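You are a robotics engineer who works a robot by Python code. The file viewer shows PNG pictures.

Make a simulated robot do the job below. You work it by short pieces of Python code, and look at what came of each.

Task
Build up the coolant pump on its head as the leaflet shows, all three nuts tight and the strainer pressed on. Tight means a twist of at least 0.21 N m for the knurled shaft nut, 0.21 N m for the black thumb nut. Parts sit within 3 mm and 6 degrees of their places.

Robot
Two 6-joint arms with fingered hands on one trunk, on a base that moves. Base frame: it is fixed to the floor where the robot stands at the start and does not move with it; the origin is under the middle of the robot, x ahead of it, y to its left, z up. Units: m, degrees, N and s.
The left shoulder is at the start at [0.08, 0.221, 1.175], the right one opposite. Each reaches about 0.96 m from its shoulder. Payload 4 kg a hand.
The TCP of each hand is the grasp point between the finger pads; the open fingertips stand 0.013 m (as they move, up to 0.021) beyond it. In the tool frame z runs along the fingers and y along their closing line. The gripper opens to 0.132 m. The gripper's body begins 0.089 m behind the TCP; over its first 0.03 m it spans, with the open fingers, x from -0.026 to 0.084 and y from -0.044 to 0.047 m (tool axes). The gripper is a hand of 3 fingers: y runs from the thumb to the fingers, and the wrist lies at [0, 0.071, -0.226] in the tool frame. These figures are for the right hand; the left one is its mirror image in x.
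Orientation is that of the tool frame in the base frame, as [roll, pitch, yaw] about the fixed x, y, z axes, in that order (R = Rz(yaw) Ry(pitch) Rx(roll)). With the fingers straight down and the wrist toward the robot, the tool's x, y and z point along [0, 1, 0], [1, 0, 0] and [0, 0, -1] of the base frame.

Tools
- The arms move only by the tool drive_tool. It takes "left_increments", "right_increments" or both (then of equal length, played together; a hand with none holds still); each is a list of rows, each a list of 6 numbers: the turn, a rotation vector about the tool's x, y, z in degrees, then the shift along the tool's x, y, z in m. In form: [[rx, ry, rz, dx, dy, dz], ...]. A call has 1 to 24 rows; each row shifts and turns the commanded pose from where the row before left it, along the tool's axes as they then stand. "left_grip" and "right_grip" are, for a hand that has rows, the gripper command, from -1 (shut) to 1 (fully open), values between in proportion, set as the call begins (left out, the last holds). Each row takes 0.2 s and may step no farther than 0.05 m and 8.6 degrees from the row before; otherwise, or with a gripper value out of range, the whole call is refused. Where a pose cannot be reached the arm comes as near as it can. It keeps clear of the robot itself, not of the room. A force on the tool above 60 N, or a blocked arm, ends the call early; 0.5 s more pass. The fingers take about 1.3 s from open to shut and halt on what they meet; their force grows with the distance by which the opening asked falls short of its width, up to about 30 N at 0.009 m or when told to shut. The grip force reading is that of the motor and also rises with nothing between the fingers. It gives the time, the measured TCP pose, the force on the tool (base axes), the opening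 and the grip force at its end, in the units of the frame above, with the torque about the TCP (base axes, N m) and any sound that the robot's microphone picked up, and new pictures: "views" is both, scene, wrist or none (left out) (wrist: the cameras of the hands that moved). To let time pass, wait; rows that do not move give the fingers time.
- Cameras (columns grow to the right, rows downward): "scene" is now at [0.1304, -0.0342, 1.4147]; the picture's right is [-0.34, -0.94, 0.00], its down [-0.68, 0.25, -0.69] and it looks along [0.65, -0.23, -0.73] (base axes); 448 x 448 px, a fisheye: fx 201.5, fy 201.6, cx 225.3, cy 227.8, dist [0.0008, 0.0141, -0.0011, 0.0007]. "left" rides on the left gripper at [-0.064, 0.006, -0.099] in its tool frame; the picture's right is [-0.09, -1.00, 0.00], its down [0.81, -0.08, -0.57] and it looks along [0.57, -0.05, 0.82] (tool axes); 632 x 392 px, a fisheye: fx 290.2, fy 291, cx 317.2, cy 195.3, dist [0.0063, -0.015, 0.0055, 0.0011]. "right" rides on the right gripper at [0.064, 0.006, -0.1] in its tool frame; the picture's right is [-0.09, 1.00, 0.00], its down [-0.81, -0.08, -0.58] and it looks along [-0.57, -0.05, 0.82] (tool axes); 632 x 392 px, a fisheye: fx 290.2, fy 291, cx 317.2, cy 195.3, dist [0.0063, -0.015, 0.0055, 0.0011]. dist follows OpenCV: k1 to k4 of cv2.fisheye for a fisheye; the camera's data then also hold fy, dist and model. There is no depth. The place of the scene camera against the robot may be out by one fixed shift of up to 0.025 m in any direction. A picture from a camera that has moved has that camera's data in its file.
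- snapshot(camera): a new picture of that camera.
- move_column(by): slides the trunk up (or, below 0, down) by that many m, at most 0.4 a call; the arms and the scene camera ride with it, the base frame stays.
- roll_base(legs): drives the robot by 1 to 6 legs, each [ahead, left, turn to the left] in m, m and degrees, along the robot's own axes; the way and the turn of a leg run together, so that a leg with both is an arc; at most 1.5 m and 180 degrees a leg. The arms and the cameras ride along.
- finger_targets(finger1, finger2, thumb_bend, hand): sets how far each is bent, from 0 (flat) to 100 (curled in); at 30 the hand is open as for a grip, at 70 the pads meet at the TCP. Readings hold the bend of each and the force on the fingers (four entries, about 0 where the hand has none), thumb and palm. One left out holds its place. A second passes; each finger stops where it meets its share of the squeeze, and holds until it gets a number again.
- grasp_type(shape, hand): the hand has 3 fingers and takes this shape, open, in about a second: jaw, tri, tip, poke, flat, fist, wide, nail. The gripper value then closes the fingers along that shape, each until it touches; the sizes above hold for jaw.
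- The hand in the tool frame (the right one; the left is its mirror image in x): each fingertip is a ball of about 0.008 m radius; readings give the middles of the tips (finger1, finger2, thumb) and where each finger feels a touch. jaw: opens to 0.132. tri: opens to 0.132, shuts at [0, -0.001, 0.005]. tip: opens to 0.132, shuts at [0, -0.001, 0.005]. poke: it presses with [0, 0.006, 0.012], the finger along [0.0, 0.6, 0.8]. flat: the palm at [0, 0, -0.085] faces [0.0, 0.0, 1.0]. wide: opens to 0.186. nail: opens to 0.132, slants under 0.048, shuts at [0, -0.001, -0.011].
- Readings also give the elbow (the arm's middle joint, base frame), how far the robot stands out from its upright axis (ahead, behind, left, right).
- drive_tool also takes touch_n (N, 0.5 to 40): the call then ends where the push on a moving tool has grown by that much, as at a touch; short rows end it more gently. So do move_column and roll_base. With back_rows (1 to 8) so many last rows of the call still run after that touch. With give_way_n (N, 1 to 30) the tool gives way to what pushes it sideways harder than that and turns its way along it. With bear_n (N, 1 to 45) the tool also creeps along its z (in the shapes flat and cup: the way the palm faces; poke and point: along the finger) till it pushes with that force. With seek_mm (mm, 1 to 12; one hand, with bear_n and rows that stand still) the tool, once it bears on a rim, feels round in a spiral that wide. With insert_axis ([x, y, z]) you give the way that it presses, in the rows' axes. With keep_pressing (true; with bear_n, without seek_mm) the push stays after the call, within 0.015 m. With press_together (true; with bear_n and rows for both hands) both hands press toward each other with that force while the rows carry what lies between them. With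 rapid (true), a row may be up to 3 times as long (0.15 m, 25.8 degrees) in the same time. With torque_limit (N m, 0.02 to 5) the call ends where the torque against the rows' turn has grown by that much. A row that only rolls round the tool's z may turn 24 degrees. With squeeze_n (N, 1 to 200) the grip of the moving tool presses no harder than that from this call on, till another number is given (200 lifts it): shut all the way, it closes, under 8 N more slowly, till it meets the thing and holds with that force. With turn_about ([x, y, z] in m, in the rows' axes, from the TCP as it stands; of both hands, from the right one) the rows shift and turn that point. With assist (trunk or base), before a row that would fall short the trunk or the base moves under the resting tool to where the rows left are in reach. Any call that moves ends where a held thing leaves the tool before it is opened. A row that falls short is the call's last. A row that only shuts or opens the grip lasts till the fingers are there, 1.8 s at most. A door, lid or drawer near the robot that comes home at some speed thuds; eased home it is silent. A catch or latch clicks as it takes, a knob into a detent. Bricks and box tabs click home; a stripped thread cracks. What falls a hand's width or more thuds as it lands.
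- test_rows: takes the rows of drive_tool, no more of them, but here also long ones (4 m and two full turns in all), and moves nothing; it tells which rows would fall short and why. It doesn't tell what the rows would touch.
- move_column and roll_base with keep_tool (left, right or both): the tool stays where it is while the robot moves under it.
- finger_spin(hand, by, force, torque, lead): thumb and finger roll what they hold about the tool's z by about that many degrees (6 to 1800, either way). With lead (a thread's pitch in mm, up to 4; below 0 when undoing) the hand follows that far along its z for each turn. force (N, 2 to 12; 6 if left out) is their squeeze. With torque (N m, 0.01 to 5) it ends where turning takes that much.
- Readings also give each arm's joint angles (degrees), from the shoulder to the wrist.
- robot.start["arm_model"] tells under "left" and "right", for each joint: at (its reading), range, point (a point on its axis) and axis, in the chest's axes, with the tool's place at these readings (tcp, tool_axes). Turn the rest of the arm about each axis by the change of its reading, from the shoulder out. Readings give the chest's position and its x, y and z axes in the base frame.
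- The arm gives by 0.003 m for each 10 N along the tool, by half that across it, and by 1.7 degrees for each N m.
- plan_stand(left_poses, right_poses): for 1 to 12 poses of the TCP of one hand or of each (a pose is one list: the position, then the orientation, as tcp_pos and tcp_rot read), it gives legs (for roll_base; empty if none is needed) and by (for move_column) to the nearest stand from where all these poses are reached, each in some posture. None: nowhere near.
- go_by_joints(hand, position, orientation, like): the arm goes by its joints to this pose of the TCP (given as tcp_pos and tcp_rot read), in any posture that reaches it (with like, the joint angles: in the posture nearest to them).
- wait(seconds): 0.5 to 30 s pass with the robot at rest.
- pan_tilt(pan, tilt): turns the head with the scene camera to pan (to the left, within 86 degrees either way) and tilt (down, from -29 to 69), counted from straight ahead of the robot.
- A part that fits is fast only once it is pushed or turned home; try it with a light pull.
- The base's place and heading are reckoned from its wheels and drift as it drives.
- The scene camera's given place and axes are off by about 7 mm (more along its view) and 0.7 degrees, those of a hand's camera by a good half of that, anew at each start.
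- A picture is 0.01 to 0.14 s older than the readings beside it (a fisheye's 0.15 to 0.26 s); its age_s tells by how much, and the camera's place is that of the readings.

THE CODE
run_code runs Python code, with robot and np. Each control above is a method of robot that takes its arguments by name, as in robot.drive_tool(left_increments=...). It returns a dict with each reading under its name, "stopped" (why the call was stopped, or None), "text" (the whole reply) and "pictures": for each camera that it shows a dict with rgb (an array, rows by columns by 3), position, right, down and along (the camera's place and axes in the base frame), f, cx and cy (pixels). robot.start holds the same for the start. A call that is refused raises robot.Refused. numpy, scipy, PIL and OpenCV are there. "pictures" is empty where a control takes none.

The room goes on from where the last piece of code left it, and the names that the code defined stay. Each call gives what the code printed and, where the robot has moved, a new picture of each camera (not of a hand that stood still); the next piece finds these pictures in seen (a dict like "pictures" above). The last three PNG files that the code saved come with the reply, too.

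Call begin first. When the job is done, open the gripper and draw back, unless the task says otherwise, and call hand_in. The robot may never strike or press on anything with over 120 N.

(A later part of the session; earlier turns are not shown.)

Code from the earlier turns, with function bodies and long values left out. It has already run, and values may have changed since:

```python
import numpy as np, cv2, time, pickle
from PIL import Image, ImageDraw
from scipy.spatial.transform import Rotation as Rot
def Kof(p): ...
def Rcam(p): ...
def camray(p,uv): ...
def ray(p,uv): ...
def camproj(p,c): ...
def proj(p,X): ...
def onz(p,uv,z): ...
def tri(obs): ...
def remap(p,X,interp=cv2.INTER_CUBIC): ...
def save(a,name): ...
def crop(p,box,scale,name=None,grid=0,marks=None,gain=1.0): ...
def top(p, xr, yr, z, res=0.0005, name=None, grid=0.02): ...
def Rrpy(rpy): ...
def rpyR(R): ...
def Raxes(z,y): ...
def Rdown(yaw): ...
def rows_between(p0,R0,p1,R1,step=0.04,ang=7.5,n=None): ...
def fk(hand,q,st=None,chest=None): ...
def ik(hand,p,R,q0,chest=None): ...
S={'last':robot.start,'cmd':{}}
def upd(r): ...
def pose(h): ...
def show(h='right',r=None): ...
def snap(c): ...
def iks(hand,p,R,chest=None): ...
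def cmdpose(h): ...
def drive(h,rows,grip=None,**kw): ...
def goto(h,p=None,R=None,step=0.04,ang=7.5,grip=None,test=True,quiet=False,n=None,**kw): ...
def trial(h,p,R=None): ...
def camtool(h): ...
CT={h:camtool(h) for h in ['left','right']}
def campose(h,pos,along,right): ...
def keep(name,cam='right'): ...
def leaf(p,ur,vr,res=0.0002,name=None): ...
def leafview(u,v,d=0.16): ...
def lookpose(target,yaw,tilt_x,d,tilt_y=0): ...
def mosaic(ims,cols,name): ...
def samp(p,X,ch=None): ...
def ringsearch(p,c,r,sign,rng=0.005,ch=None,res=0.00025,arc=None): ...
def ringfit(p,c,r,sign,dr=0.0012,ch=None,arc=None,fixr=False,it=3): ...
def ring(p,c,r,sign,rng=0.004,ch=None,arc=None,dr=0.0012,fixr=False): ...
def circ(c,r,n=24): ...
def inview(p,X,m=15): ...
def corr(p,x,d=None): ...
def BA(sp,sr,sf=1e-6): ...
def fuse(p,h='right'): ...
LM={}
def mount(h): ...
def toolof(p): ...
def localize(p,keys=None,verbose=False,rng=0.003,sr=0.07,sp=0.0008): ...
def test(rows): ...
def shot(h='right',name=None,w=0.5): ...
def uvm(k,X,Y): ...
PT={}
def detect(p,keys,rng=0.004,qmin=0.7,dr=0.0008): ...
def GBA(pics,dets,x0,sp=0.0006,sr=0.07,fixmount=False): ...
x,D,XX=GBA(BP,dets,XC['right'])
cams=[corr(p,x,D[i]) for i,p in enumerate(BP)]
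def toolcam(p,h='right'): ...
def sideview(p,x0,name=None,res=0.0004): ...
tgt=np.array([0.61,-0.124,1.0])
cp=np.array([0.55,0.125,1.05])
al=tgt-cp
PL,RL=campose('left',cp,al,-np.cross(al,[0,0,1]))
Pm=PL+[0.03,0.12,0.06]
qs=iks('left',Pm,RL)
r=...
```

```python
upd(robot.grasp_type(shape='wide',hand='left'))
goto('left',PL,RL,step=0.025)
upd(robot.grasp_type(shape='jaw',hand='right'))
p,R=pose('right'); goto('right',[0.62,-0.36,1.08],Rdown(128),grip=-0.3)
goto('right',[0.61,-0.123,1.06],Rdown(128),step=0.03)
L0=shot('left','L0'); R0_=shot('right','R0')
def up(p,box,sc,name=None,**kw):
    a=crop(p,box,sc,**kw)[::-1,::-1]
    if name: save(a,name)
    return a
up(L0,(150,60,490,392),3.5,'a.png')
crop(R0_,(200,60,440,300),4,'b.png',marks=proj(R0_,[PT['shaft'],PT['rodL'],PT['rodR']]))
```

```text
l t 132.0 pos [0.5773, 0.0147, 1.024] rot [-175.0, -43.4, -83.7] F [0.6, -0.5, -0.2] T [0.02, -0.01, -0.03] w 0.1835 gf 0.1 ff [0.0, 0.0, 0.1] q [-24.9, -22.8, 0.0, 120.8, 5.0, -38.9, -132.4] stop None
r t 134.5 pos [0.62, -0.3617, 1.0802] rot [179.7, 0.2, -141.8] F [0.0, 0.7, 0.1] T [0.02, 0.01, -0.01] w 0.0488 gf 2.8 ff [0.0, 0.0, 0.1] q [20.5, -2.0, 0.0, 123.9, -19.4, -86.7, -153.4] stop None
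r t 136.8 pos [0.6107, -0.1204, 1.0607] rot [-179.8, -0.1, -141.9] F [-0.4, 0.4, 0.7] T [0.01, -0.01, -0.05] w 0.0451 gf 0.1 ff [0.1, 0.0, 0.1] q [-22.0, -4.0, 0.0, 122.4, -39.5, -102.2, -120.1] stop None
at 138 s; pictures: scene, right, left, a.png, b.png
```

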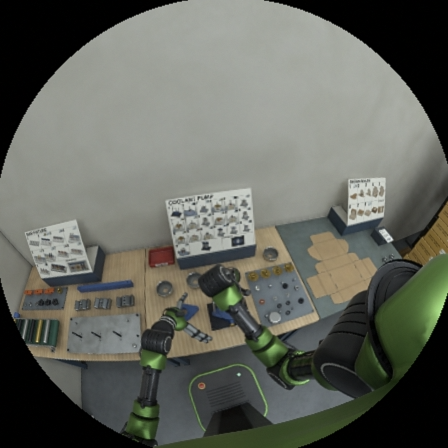

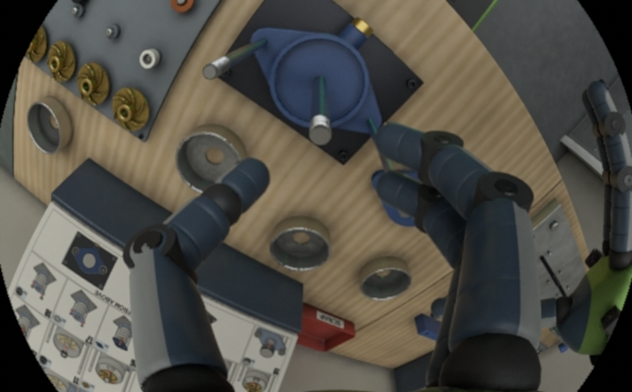

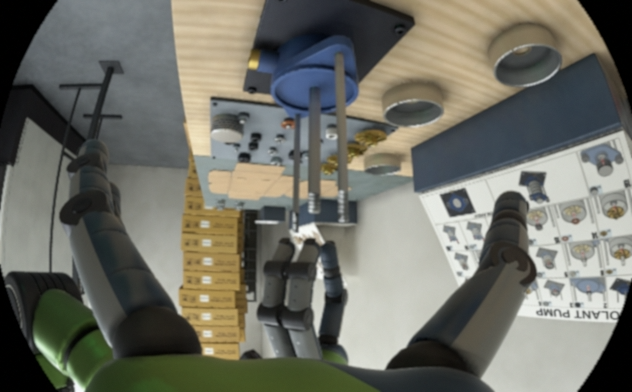

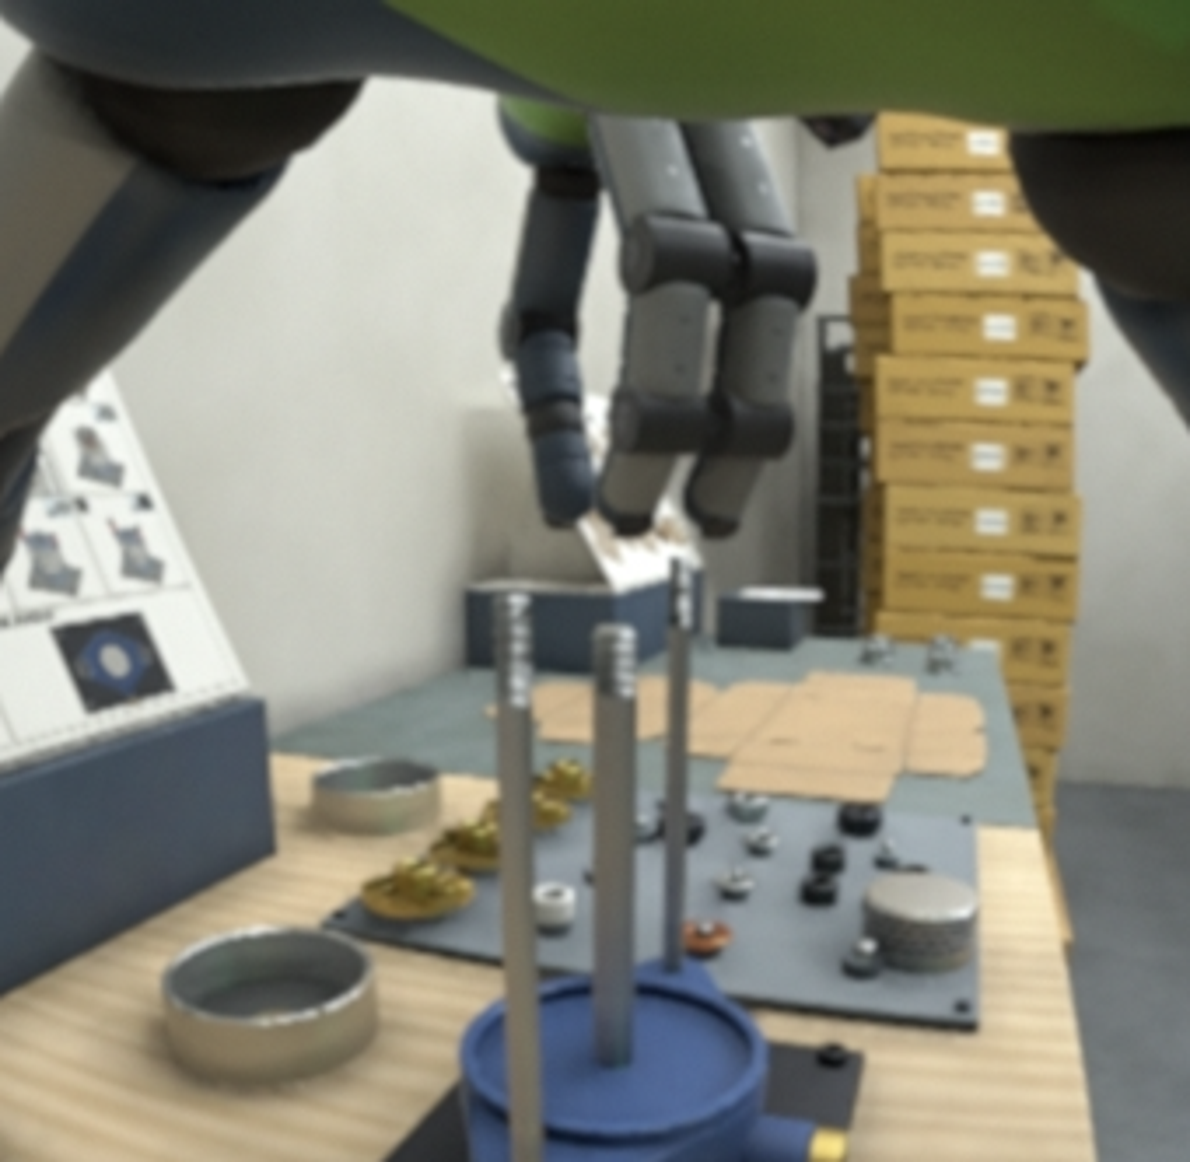

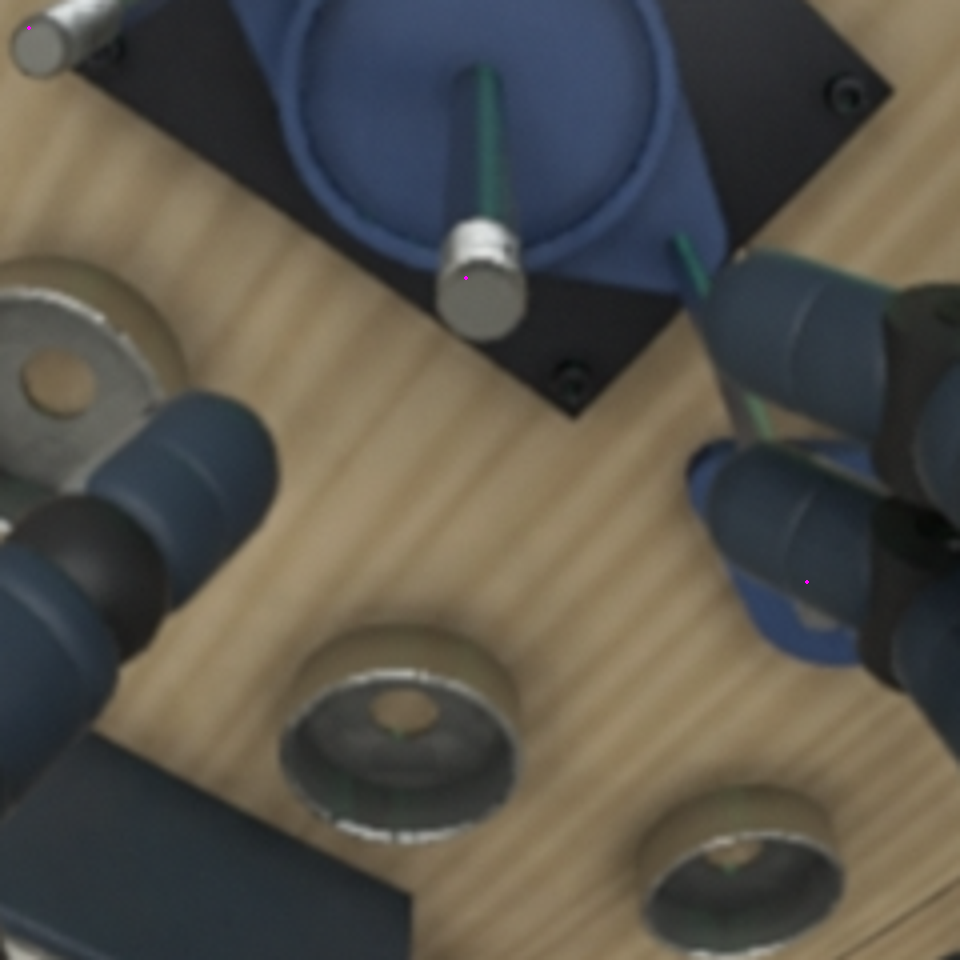

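```python
SV=[R0_]
drive('right',[[0]*6],0.6)
for P,yaw,tl in [([0.61,-0.135,1.06],140,15),([0.65,-0.11,1.065],135,15),([0.585,-0.17,1.06],140,0),([0.58,-0.12,1.06],115,0)]:
    R=Rdown(yaw)@Rot.from_euler('y',tl,degrees=True).as_matrix()
    qq,e=ik('right',np.array(P),R,S['last']['right_joint angles'])
    if e>1: print('skip',P,qq); continue
    r=goto('right',P,R,step=0.03,ang=6)
    SV.append(shot(name='sv%d'%len(SV)))
LM['shaft']=(np.array([0.610,-0.1225,1.016]),0.0052,0,None); LM['rodR']=(np.array([0.603,-0.187,1.031]),0.0033,0,None); LM['rodL']=(np.array([0.617,-0.058,1.031]),0.0033,0,None)
ims=[]
for k in ['shaft','rodR','rodL']:
    for p in SV:
        c,rr,q=ring(p,LM[k][0],LM[k][1],0,0.003,dr=0.0007); print(k,c,round(rr,5),round(q,2))
        u=proj(p,c); ims.append(crop(p,tuple(int(a) for a in np.r_[u-20,u+20]),7,marks=proj(p,circ(c,rr))))
mosaic(ims,len(SV),'a.png')
```

```text
r t 140.1 pos [0.6106, -0.1356, 1.0603] rot [179.7, -15.0, -130.1] F [0.2, 0.1, 0.3] T [0.02, -0.02, 0.0] w 0.1066 gf 0.0 ff [0.0, 0.1, 0.1] q [-23.1, 0.5, 0.0, 116.2, -43.0, -103.7, -137.6] stop None
r t 141.5 pos [0.6504, -0.1103, 1.0639] rot [-179.7, -14.9, -135.2] F [0.4, -1.6, -0.3] T [0.01, 0.05, -0.03] w 0.1066 gf 0.0 ff [0.1, 0.1, 0.0] q [-24.0, 8.3, 0.0, 107.4, -44.7, -106.3, -132.8] stop None
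r t 143.2 pos [0.5847, -0.1704, 1.0621] rot [179.9, 0.2, -130.0] F [-0.7, 0.0, -0.6] T [0.0, 0.0, 0.01] w 0.1066 gf 0.0 ff [0.0, 0.1, 0.1] q [-13.2, -12.1, 0.0, 130.5, -31.1, -91.6, -134.9] stop None
r t 145.3 pos [0.5805, -0.12, 1.06] rot [-179.8, 0.0, -155.1] F [0.1, -0.2, -0.3] T [-0.02, -0.02, 0.03] w 0.1066 gf 0.1 ff [0.0, 0.0, 0.0] q [-24.9, -5.6, 0.0, 124.1, -44.0, -111.5, -109.0] stop None
shaft [ 0.611  -0.1212  1.016 ] 0.00598 0.82
shaft [ 0.608  -0.1254  1.016 ] 0.00475 0.67
shaft [ 0.6107 -0.1211  1.016 ] 0.00514 1.0
shaft [ 0.6111 -0.1209  1.016 ] 0.00562 0.44
shaft [ 0.6124 -0.1215  1.016 ] 0.00608 0.9
rodR [ 0.6046 -0.1866  1.031 ] 0.00355 0.71
rodR [ 0.604  -0.1859  1.031 ] 0.00302 1.0
rodR [ 0.6043 -0.1862  1.031 ] 0.00286 0.72
rodR [ 0.6   -0.187  1.031] 0.00246 0.62
rodR [ 0.6003 -0.1839  1.031 ] 0.00284 0.44
rodL [ 0.6188 -0.0557  1.031 ] 0.00364 0.61
rodL [ 0.6139 -0.0608  1.031 ] 0.00258 0.54
rodL [ 0.6188 -0.0587  1.031 ] 0.0026 0.69
rodL [ 0.6149 -0.0562  1.031 ] 0.00264 0.62
rodL [ 0.6154 -0.0577  1.031 ] 0.00294 0.58
at 146 s; pictures: scene, right, a.png
```

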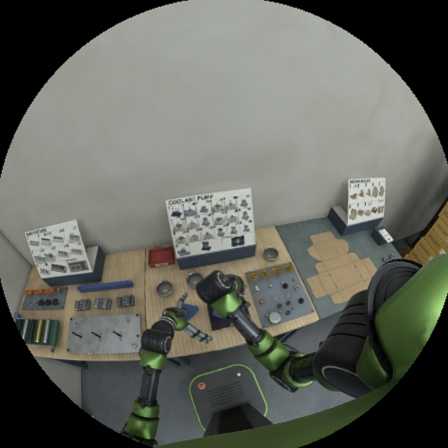

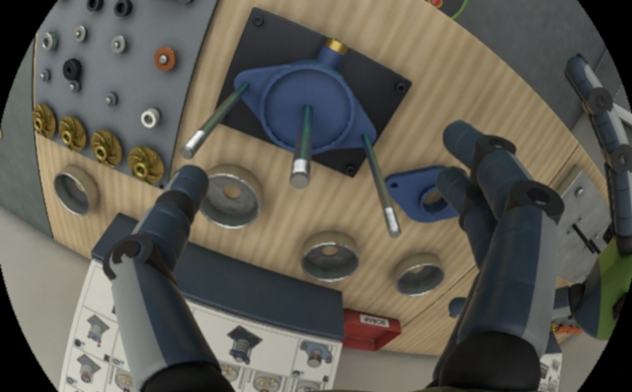

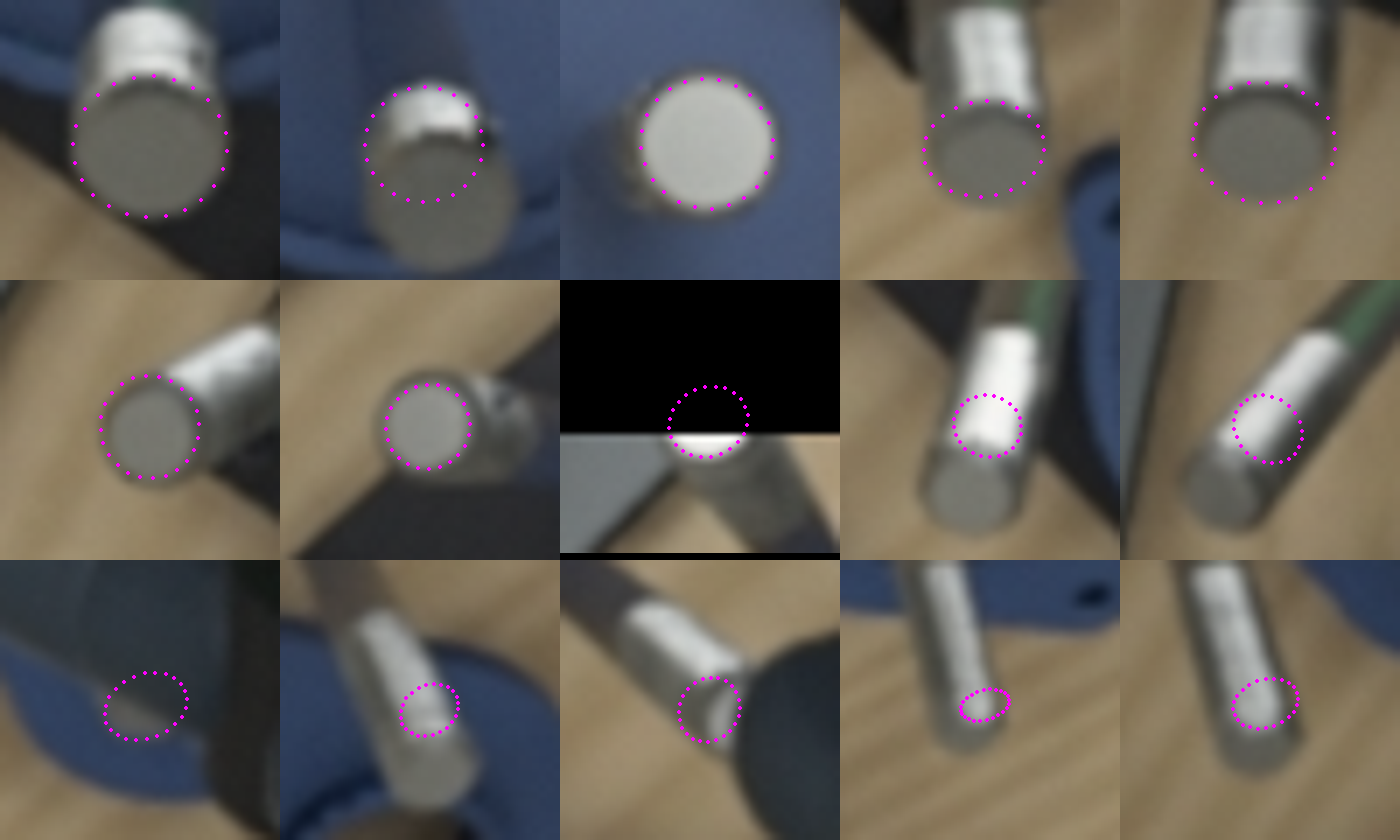

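```python
man={'shaft':[(150,152),(163,204),(147,144),(145,158),(145,153)],'rodR':[(147,148),(148,147),None,(132,210),(102,213)],'rodL':[None,(153,215),None,(130,167),(140,188)]}
MU={}
for k in man:
    MU[k]=[]
    for p,m in zip(SV,man[k]):
        c,rr,q=ring(p,LM[k][0],LM[k][1],0,0.003,dr=0.0007); u=proj(p,c); o=np.array([int(a) for a in u-20])
        MU[k].append(None if m is None else o+np.array(m)/7-0.5)
keysT=[k for k in XX if k not in('head','ch2')]
SVl=[localize(p,keysT,verbose=True,rng=0.002,sp=0.0006) for p in SV]
for k in man:
    X,e=tri([(p,u) for p,u in zip(SVl,MU[k]) if u is not None]); PT[k]=X; print(k,X,e)
print(np.linalg.norm(PT['rodR']-PT['rodL']),(PT['rodR']+PT['rodL'])/2)
mosaic([top(p,(0.55,0.67),(-0.2,-0.04),0.893,0.00025,grid=0.02) for p in SVl[:4]],2,'a.png')
```

```text
loc 5 shift [-0.32 -0.    0.24] [-0.03  0.01 -0.  ] med 0.09487563533502907
loc 5 shift [-0.07 -0.09  0.26] [-0.03 -0.01  0.05] med 0.07682747580179239
loc 3 shift [-0.97 -0.41  0.56] [-0.07  0.03 -0.03] med 0.06419046068937462
loc 5 shift [ 0.03 -0.16  0.34] [-0.06 -0.01  0.05] med 0.10389975667817453
loc 5 shift [-0.88  0.11  0.06] [-0.    0.03 -0.01] med 0.05801517205630091
shaft [ 0.61   -0.1218  1.0192] [array([-0.2,  0.1]), array([-0.4,  0.1]), array([-0.1,  0.2]), array([0.7, 0.3]), array([-0.4, -0.6])]
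rodR [ 0.6033 -0.1856  1.0349] [array([0.4, 0.5]), array([ 0. , -0.7]), array([-0.4,  0.2]), array([ 0.1, -0.2])]
rodL [ 0.6169 -0.0574  1.0338] [array([-0.1, -0.2]), array([-0.2,  0.4]), array([ 0.2, -0.4])]
0.12893953673387515 [ 0.6101 -0.1215  1.0344]
at 146 s; pictures: a.png
```

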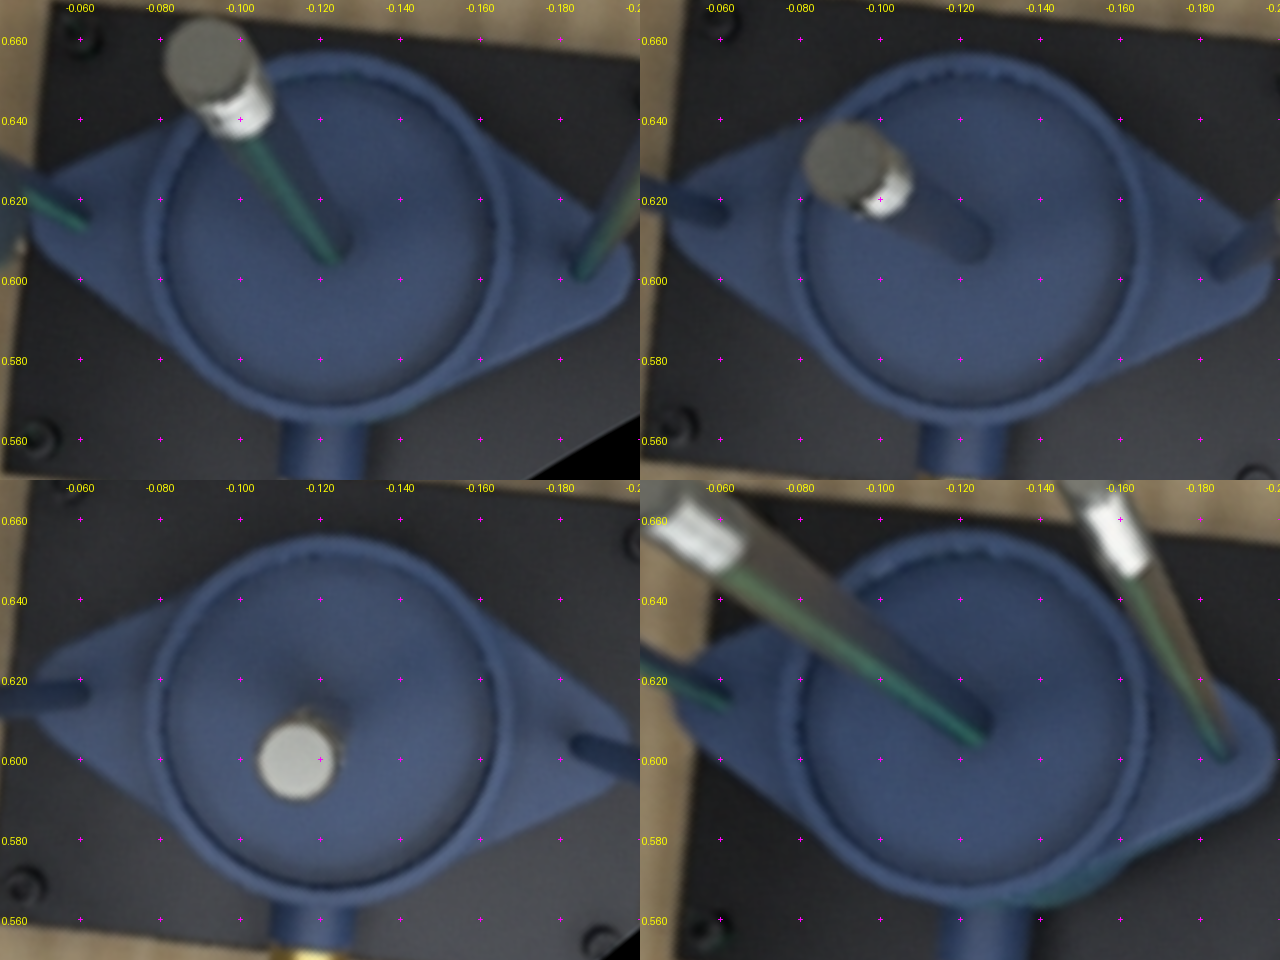

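```python
SH=np.array([0.6100,-0.1217,1.019]); RR_=np.array([0.6033,-0.1857,1.0345]); RLd=np.array([0.6169,-0.0575,1.0345])
def Rt(yaw,tl=0,tx=0): return Rdown(yaw)@Rot.from_euler('yx',[tl,tx],degrees=True).as_matrix()
goto('right',[0.58,-0.16,1.075],Rt(120))
goto('right',[0.58,-0.38,1.06],Rt(115))
CV=[]
for P,yaw,tl in [([0.56,-0.39,0.91],110,-20),([0.73,-0.39,0.915],110,-25)]:
    R=Rt(yaw,tl); qq,e=ik('right',np.array(P),R,S['last']['right_joint angles'])
    if e>1: print('skip',P,qq); continue
    goto('right',P,R,step=0.03,ang=6); CV.append(localize(shot(),keysT,verbose=True))
up(CV[0],(150,20,490,300),4,'a.png',gain=1.4)
up(CV[1],(150,20,490,300),4,'b.png',gain=1.4)
```

```text
r t 146.8 pos [0.5775, -0.159, 1.0752] rot [179.9, -0.2, -150.2] F [-0.3, 0.6, -0.3] T [-0.02, 0.0, 0.03] w 0.1066 gf 0.1 ff [0.1, 0.0, 0.1] q [-17.9, -8.0, 0.0, 129.1, -41.1, -106.7, -118.9] stop None
r t 148.8 pos [0.5807, -0.3805, 1.0617] rot [-179.9, 0.0, -154.7] F [-0.2, -0.5, 1.0] T [0.03, 0.01, 0.0] w 0.1066 gf 0.0 ff [0.0, 0.0, 0.0] q [23.7, -6.1, 0.0, 124.8, -25.1, -86.6, -144.4] stop None
r t 150.5 pos [0.5606, -0.3909, 0.9066] rot [-180.0, 20.0, -160.1] F [-0.2, -0.5, 0.4] T [0.02, -0.01, 0.01] w 0.1066 gf 0.0 ff [0.1, 0.0, 0.0] q [38.1, -18.4, 0.0, 107.0, -9.9, -45.6, -136.1] stop None
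loc 3 shift [ 1.1  -0.79  0.22] [-0.04  0.02  0.14] med 0.10643048402270949
r t 152.8 pos [0.7312, -0.3905, 0.9173] rot [179.9, 25.2, -160.3] F [-0.8, -0.4, 0.1] T [-0.03, -0.01, -0.01] w 0.1066 gf 0.0 ff [0.0, 0.1, 0.1] q [25.3, 1.9, 0.0, 88.3, -17.8, -47.1, -118.4] stop None
loc 3 shift [-0.52  0.35  0.59] [ 0.03  0.02 -0.  ] med 0.07096959445889439
at 153 s; pictures: scene, right, a.png, b.png
```

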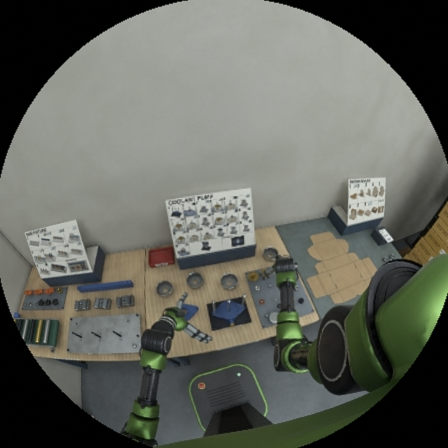

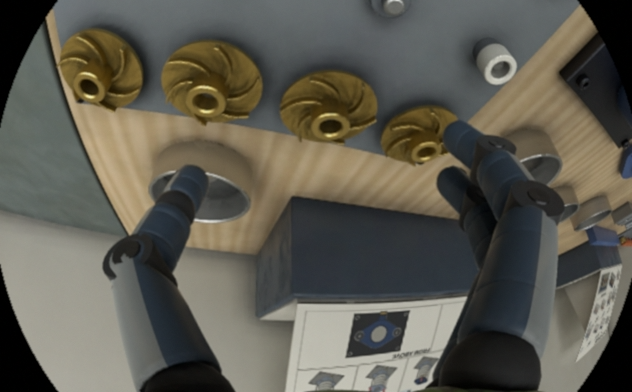

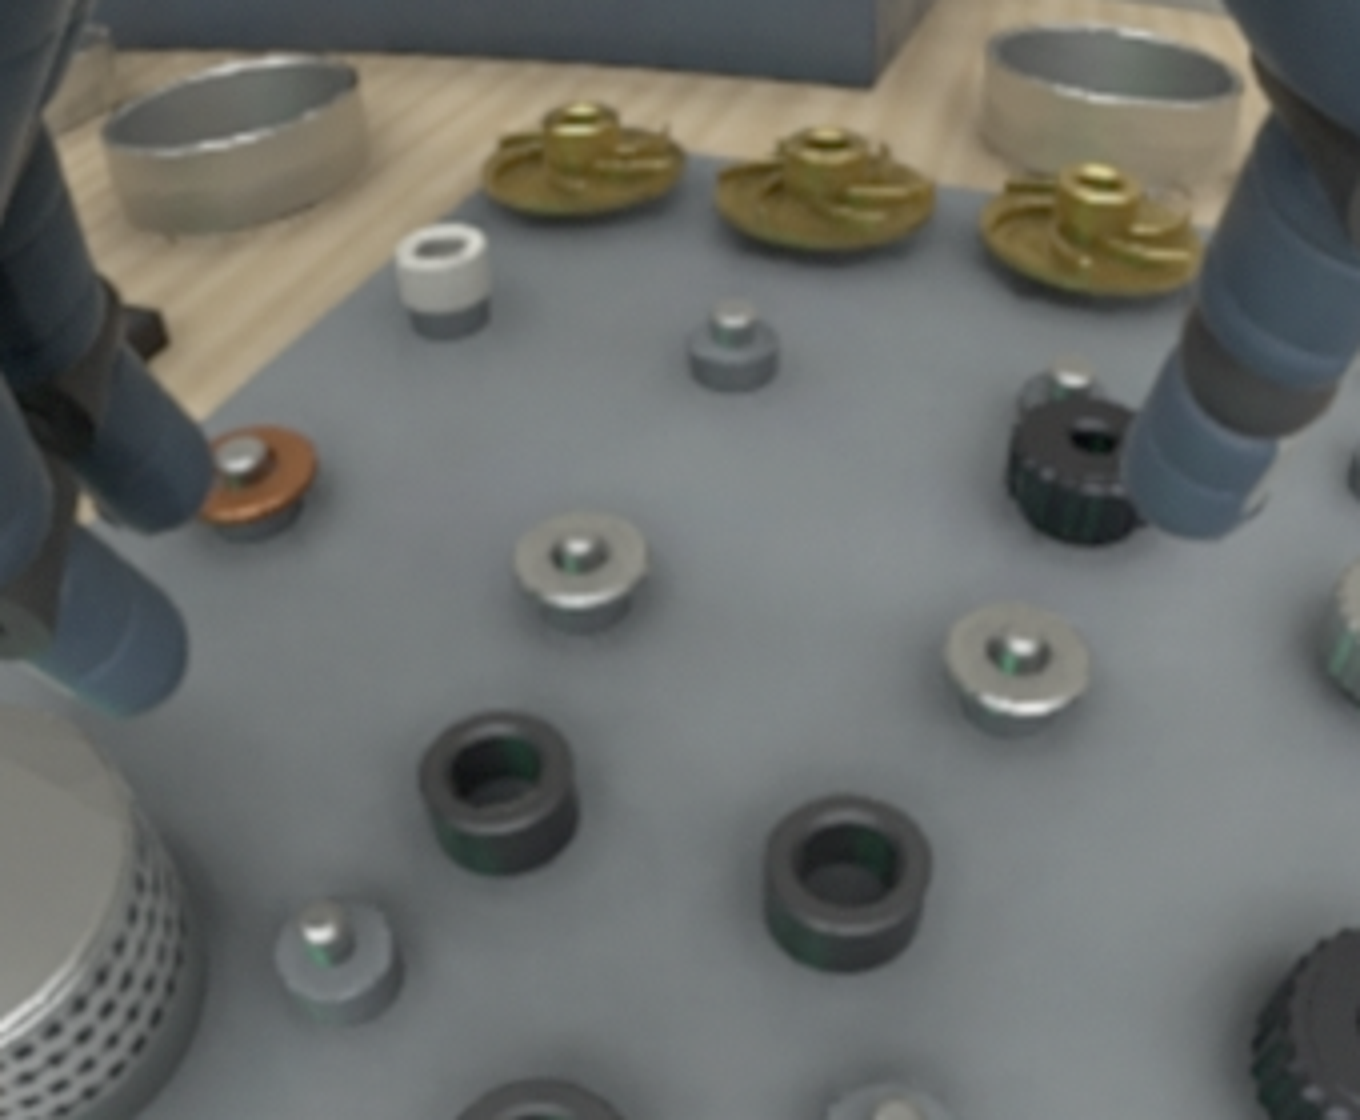

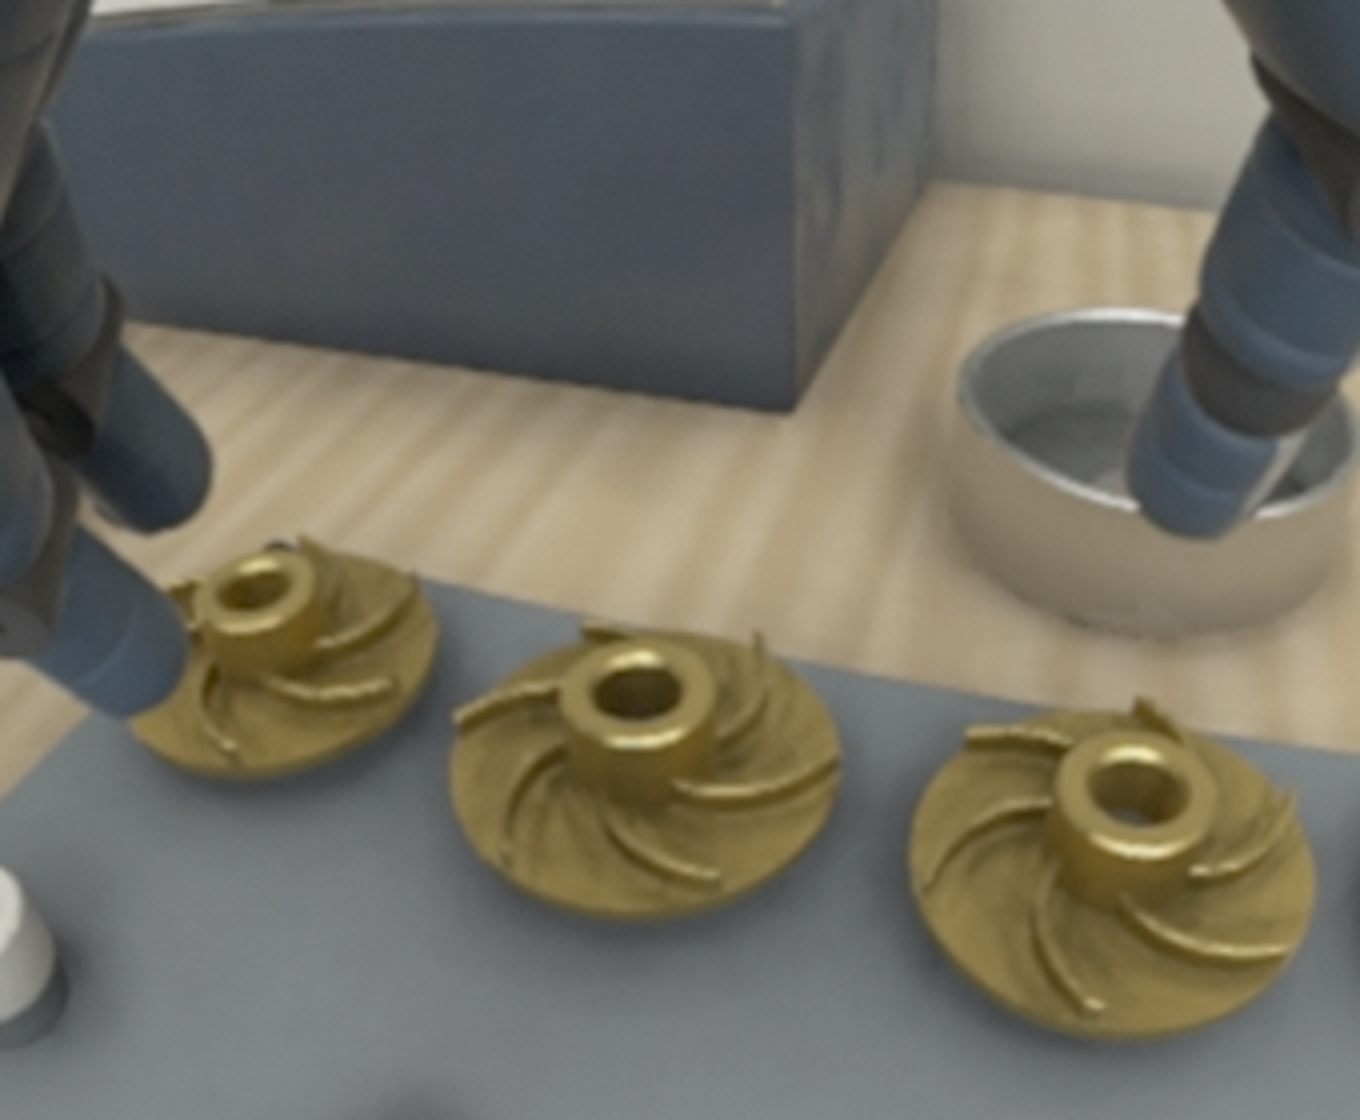

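```python
def unroll(p,c,r,z0,z1,res=0.0001,half=60,label=''):
    d=p['position'][:2]-np.array(c[:2]); a0=np.arctan2(d[1],d[0])
    a=a0+np.radians(np.linspace(-half,half,160)); zs=np.arange(z1,z0,-res)
    X=np.stack([np.broadcast_to(c[0]+r*np.cos(a),(len(zs),len(a))),np.broadcast_to(c[1]+r*np.sin(a),(len(zs),len(a))),np.broadcast_to(zs[:,None],(len(zs),len(a)))],-1)
    im=Image.fromarray((255*(remap(p,X)/255.)**0.7).astype(np.uint8)); dr=ImageDraw.Draw(im)
    for z in np.arange(np.ceil(z0*500)/500,z1,0.002):
        y=(z1-z)/res; dr.line([0,y,8,y],fill=(255,255,0)); dr.line([76,y,84,y],fill=(255,0,255)); dr.text((10,y-5),'%d'%round(z*1000),fill=(255,255,0))
    dr.text((110,2),label,fill=(255,0,0))
    return np.array(im)
ims=[]
for k,r0,p in [('s1',0.01,CV[0]),('s2',0.01,CV[0]),('w1',0.0105,CV[0]),('w2',0.0105,CV[0]),('cu',0.014,CV[0]),('bush',0.01,CV[0]),('tn2',0.014,CV[0]),('i2',0.0095,CV[1]),('i3',0.0095,CV[1]),('i3',0.029,CV[1])]:
    c,rr,q=ring(p,LM[k][0],r0 if r0<0.02 else 0.0095,0,0.001,dr=0.001); print(k,(c-LM[k][0])*1000,rr,q)
    ims.append(unroll(p,LM[k][0],r0,0.838,0.876,label=k))
mosaic(ims,5,'a.png')
c=LM['i3'][0]
for z in [0.856]: print(ring(CV[1],[c[0],c[1],z],0.029,-1,0.003,ch=(1,0,-1)))
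for k in ['nut','tn1','tn2','s1','bush','i3']:
    print(k,[np.round(ring(cams[i],LM[k][0],{'nut':0.013,'tn1':0.014,'tn2':0.014}.get(k,0.01),0,0.001)[1:],4) for i in (0,1,3)])
```

```text
s1 [0.6108 0.3485 0.    ] 0.010520053654473725 0.9027777777777778
s2 [0.259  0.0945 0.    ] 0.010471498500380434 0.8888888888888888
w1 [-0.8288 -0.339   0.    ] 0.01018878164241932 0.5555555555555556
w2 [-0.8808  0.0016  0.    ] 0.010506251843843486 0.6666666666666666
cu [0.1334 0.77   0.    ] 0.014334711935598637 0.6111111111111112
bush [1.5886 0.7125 0.    ] 0.010228141173891755 0.5833333333333334
tn2 [0.4939 0.1962 0.    ] 0.014606572866973668 0.4722222222222222
i2 [-0.876  -0.5444  0.    ] 0.009814684966494843 0.5277777777777778
i3 [-1.3602  0.0698  0.    ] 0.009675385847539627 0.5555555555555556
i3 [-1.3602  0.0698  0.    ] 0.009675385847539627 0.5555555555555556
(array([ 0.7428, -0.4475,  0.856 ]), np.float64(0.02946616254822275), 0.75)
nut [array([0.0129, 0.8889]), array([0.0128, 1.    ]), array([0.0128, 0.9167])]
tn1 [array([0.0142, 0.7361]), array([0.0142, 0.7778]), array([0.0141, 0.7222])]
tn2 [array([0.0152, 0.5139]), array([0.015 , 0.7083]), array([0.0155, 0.6389])]
s1 [array([0.0103, 0.7222]), array([0.0103, 0.6944]), array([0.0109, 0.9306])]
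bush [array([0.0106, 0.9444]), array([0.0106, 0.9583]), array([0.0106, 0.9444])]
i3 [array([0.011 , 0.6111]), array([0.011 , 0.5972]), array([0.011 , 0.7083])]
at 153 s; pictures: a.png
```

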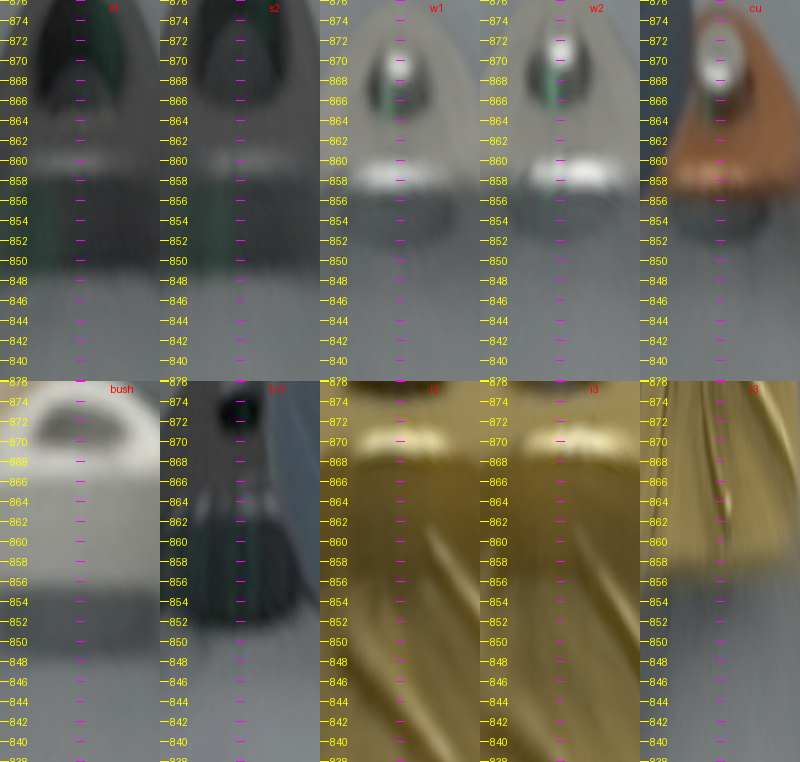

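```python
lib7 = r'''
def gw(w): return float(np.clip(w/0.066-1,-1,1))
def rel(h,d,step=0.02,grip=None,n=None,quiet=False,**kw):
    _,R=pose(h); d=np.array(d,float)
    if n is None: n=max(1,int(np.ceil(np.linalg.norm(d)/step-1e-9)))
    row=[0,0,0]+[float(a) for a in R.T@d/n]; r=None
    while n>0:
        k=min(n,24); r=drive(h,[row]*k,grip,**kw); n-=k
        if r['stopped']: break
    if not quiet: show(h)
    return r
def level(h,R):
    # turn in place so that the measured orientation becomes R
    _,R0=pose(h); rv=np.degrees(Rot.from_matrix(R0.T@R).as_rotvec())
    return drive(h,[[float(a) for a in rv]+[0,0,0]])
def intool(p,X):
    P,R=toolof(p); return R.T@(np.array(X)-P)
def zoom(p,X,half=60,sc=7,name=None,marks=None,flip=False,gain=1.3):
    u=proj(p,X); a=crop(p,tuple(int(a) for a in np.r_[u-half,u+half]),sc,marks=None if marks is None else proj(p,marks),gain=gain)
    if flip: a=a[::-1,::-1]
    if name: save(a,name)
    return a
'''
open('lib7.py','w').write(lib7); exec(lib7)
YAW=128
def hover(k,ztop,yc,w,yaw=YAW,h=0.03,r0=None,sg=None,keys=None):
    X=LM[k][0].copy(); X[2]=ztop; R=Rt(yaw)
    goto('right',X-R@[0,yc,0]+[0,0,h],R,step=0.03,grip=gw(w))
    p=localize(shot(),[a for a in (keys or keysT) if a!=k],verbose=True,rng=0.002)
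    c,rr,q=ring(p,LM[k][0],r0 or LM[k][1],LM[k][2] if sg is None else sg,0.002,LM[k][3]); print('ring',c,rr,q,'map',LM[k][0],'tool',intool(p,c)*1000)
    zoom(p,c,70,6,'a.png',marks=circ(c,rr))
    return p,c
rel('right',[-0.05,0,0.03])
p,c=hover('s2',0.860,0.0018,0.029)
```

```text
r t 154.5 pos [0.6803, -0.3879, 0.9482] rot [179.9, 25.2, -160.2] F [-0.3, -0.3, 0.0] T [-0.02, -0.01, 0.02] w 0.1066 gf 0.0 ff [0.0, 0.0, 0.0] q [28.5, -5.4, 0.0, 101.3, -13.7, -51.6, -124.4] stop None
r t 156.0 pos [0.5542, -0.4166, 0.8894] rot [-179.8, 0.3, -141.6] F [-0.1, -0.1, 0.0] T [0.02, 0.01, 0.01] w 0.0321 gf 3.5 ff [0.0, 0.1, 0.0] q [34.7, -11.9, 0.0, 101.0, -14.1, -51.0, -157.3] stop None
loc 5 shift [ 0.31 -0.44 -0.07] [-0.09  0.12  0.09] med 0.15764403617598077
ring [ 0.5521 -0.4131  0.859 ] 0.006558488854946226 0.7638888888888888 map [ 0.5523 -0.4131  0.859 ] tool [ 0.201   4.3561 30.4214]
at 157 s; pictures: scene, right, a.png
```

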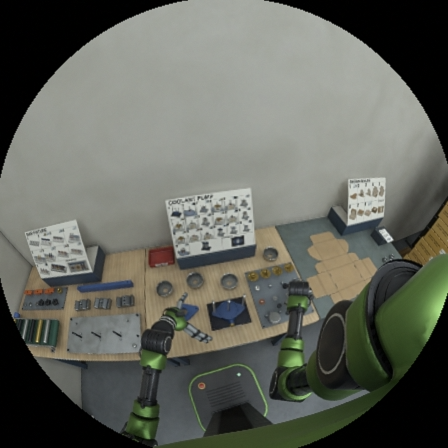

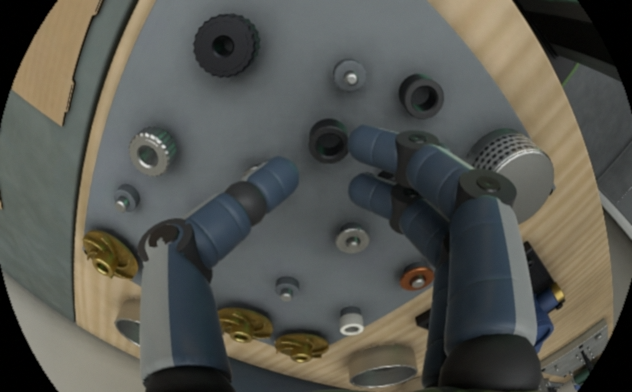

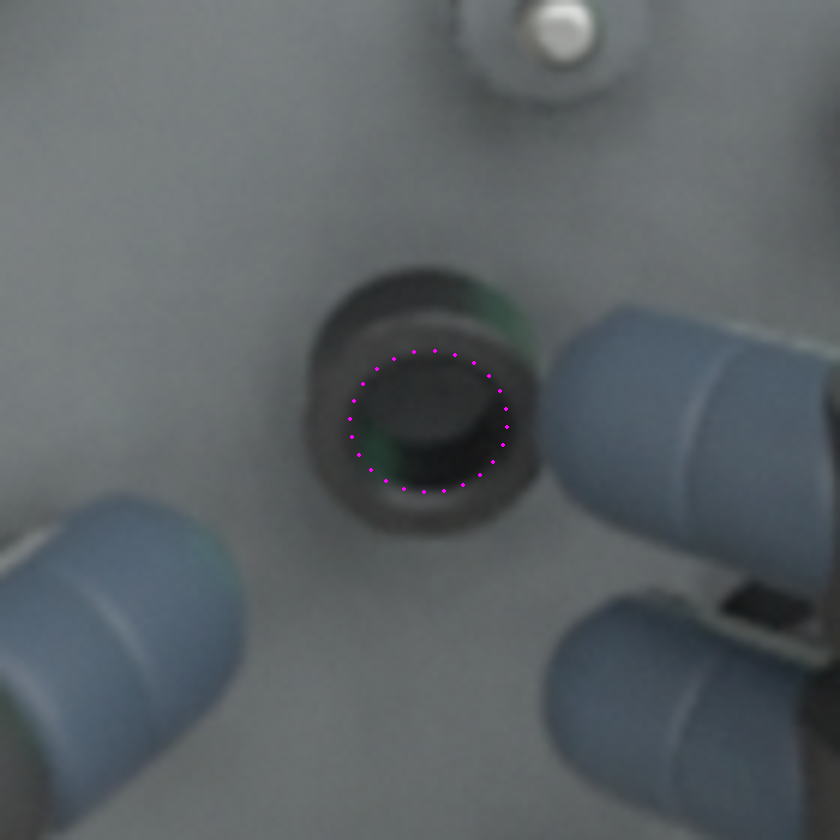

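```python
level('right',Rt(YAW))
def center(p,c,yc,xc=0,dz=0):
    P,R=toolof(p); tgt=np.array(c)-R@[xc,yc,0]; d=tgt-P; d[2]=dz
    return rel('right',d,quiet=True)
p=localize(shot(),[a for a in keysT if a!='s2'],rng=0.002)
center(p,c,0.0018,dz=-0.018)
p=localize(shot(),[a for a in keysT if a!='s2'],rng=0.002,verbose=True); print(intool(p,c)*1000,toolof(p)[0])
r=rel('right',[0,0,-0.014],step=0.001,touch_n=2.0)
p=localize(shot(),[a for a in keysT if a!='s2'],rng=0.002,verbose=True); print(intool(p,c)*1000,toolof(p)[0]); show(); print(S['last']['right_finger forces'])
zoom(p,c,70,6,'a.png')
```

```text
loc 3 shift [ 0.2  -0.42  0.54] [-0.01  0.02  0.12] med 0.17162358402514144
[ 0.093   2.5442 13.2314] [ 0.5538 -0.415   0.8722]
r t 161.8 pos [0.5528, -0.4149, 0.8634] rot [-180.0, -0.4, -141.8] F [-0.5, -0.6, -0.1] T [0.0, 0.02, 0.02] w 0.0299 gf 0.1 ff [0.1, 0.0, 0.0] q [34.2, -11.4, 0.0, 96.1, -16.0, -47.3, -155.3] stop stopped in row 12 (right hand): the force on the tool changed by as much as was asked; the commanded pose now lies on the row's line, as far along as the tool got
loc 3 shift [ 0.05 -0.52  0.83] [-0.01  0.02  0.09] med 0.17141179764094971
[-0.9765  1.9767  4.2242] [ 0.5525 -0.4153  0.8632]
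r t 162.3 pos [0.5529, -0.4149, 0.8633] rot [-180.0, -0.4, -141.8] F [0.3, 0.4, 1.4] T [0.02, -0.01, 0.0] w 0.0299 gf 0.0 ff [0.1, 0.1, 0.0] q [34.2, -11.4, 0.0, 96.0, -16.0, -47.3, -155.3] stop None
[0.1, 0.1, 0.0, 0.0, 0.6, 0.1]
at 162 s; pictures: scene, right, a.png
```

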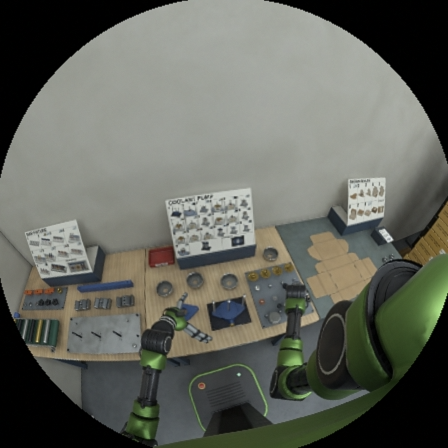

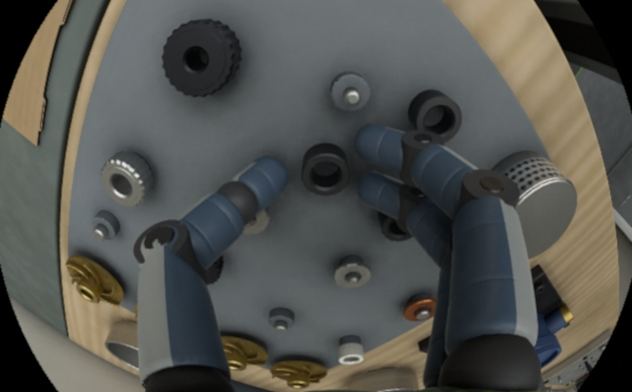

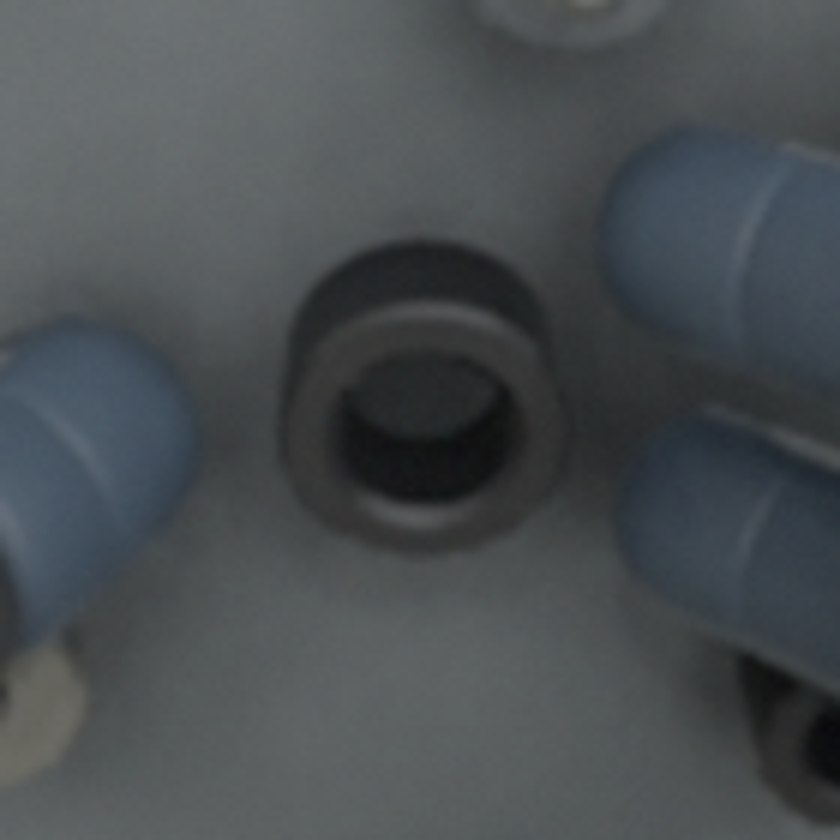

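```python
P,R=toolof(p)
rel('right',R@[-0.0007,0,0]+[0,0,0.0008],quiet=True)
r=drive('right',[[0]*6],-1,squeeze_n=10); show(); print(r['right_finger forces'],r['right_fingertips'])
pa=shot()
rel('right',[0,0,0.04],step=0.008)
pb=shot(); print(S['last']['right_finger forces'],S['last']['right_fingertips'])
mosaic([zoom(q,toolof(q)[0],70,5) for q in (pa,pb)],2,'a.png')
```

```text
r t 164.1 pos [0.553, -0.415, 0.8636] rot [-180.0, -0.4, -141.8] F [1.0, -0.2, 1.2] T [-0.01, 0.03, 0.01] w 0.0129 gf 7.3 ff [2.9, 3.6, 0.1] q [34.2, -11.4, 0.0, 96.1, -16.0, -47.3, -155.3] stop None
[2.9, 3.6, 0.1, 0.0, 6.6, 0.0] [[0.0113, 0.0134, 0.0044], [-0.0117, 0.0148, 0.005], [0.0003, -0.0137, 0.0043]]
r t 166.1 pos [0.5527, -0.4152, 0.9033] rot [-180.0, -0.4, -141.8] F [-0.4, -0.6, 0.5] T [0.01, 0.0, -0.03] w 0.0124 gf 7.7 ff [3.1, 3.8, 0.0] q [34.1, -12.3, 0.0, 103.8, -14.7, -53.8, -157.4] stop None
[3.1, 3.8, 0.0, 0.1, 6.8, 0.1] [[0.0126, 0.0126, 0.0048], [-0.0117, 0.0148, 0.005], [0.0003, -0.0137, 0.0043]]
at 167 s; pictures: scene, right, a.png
```

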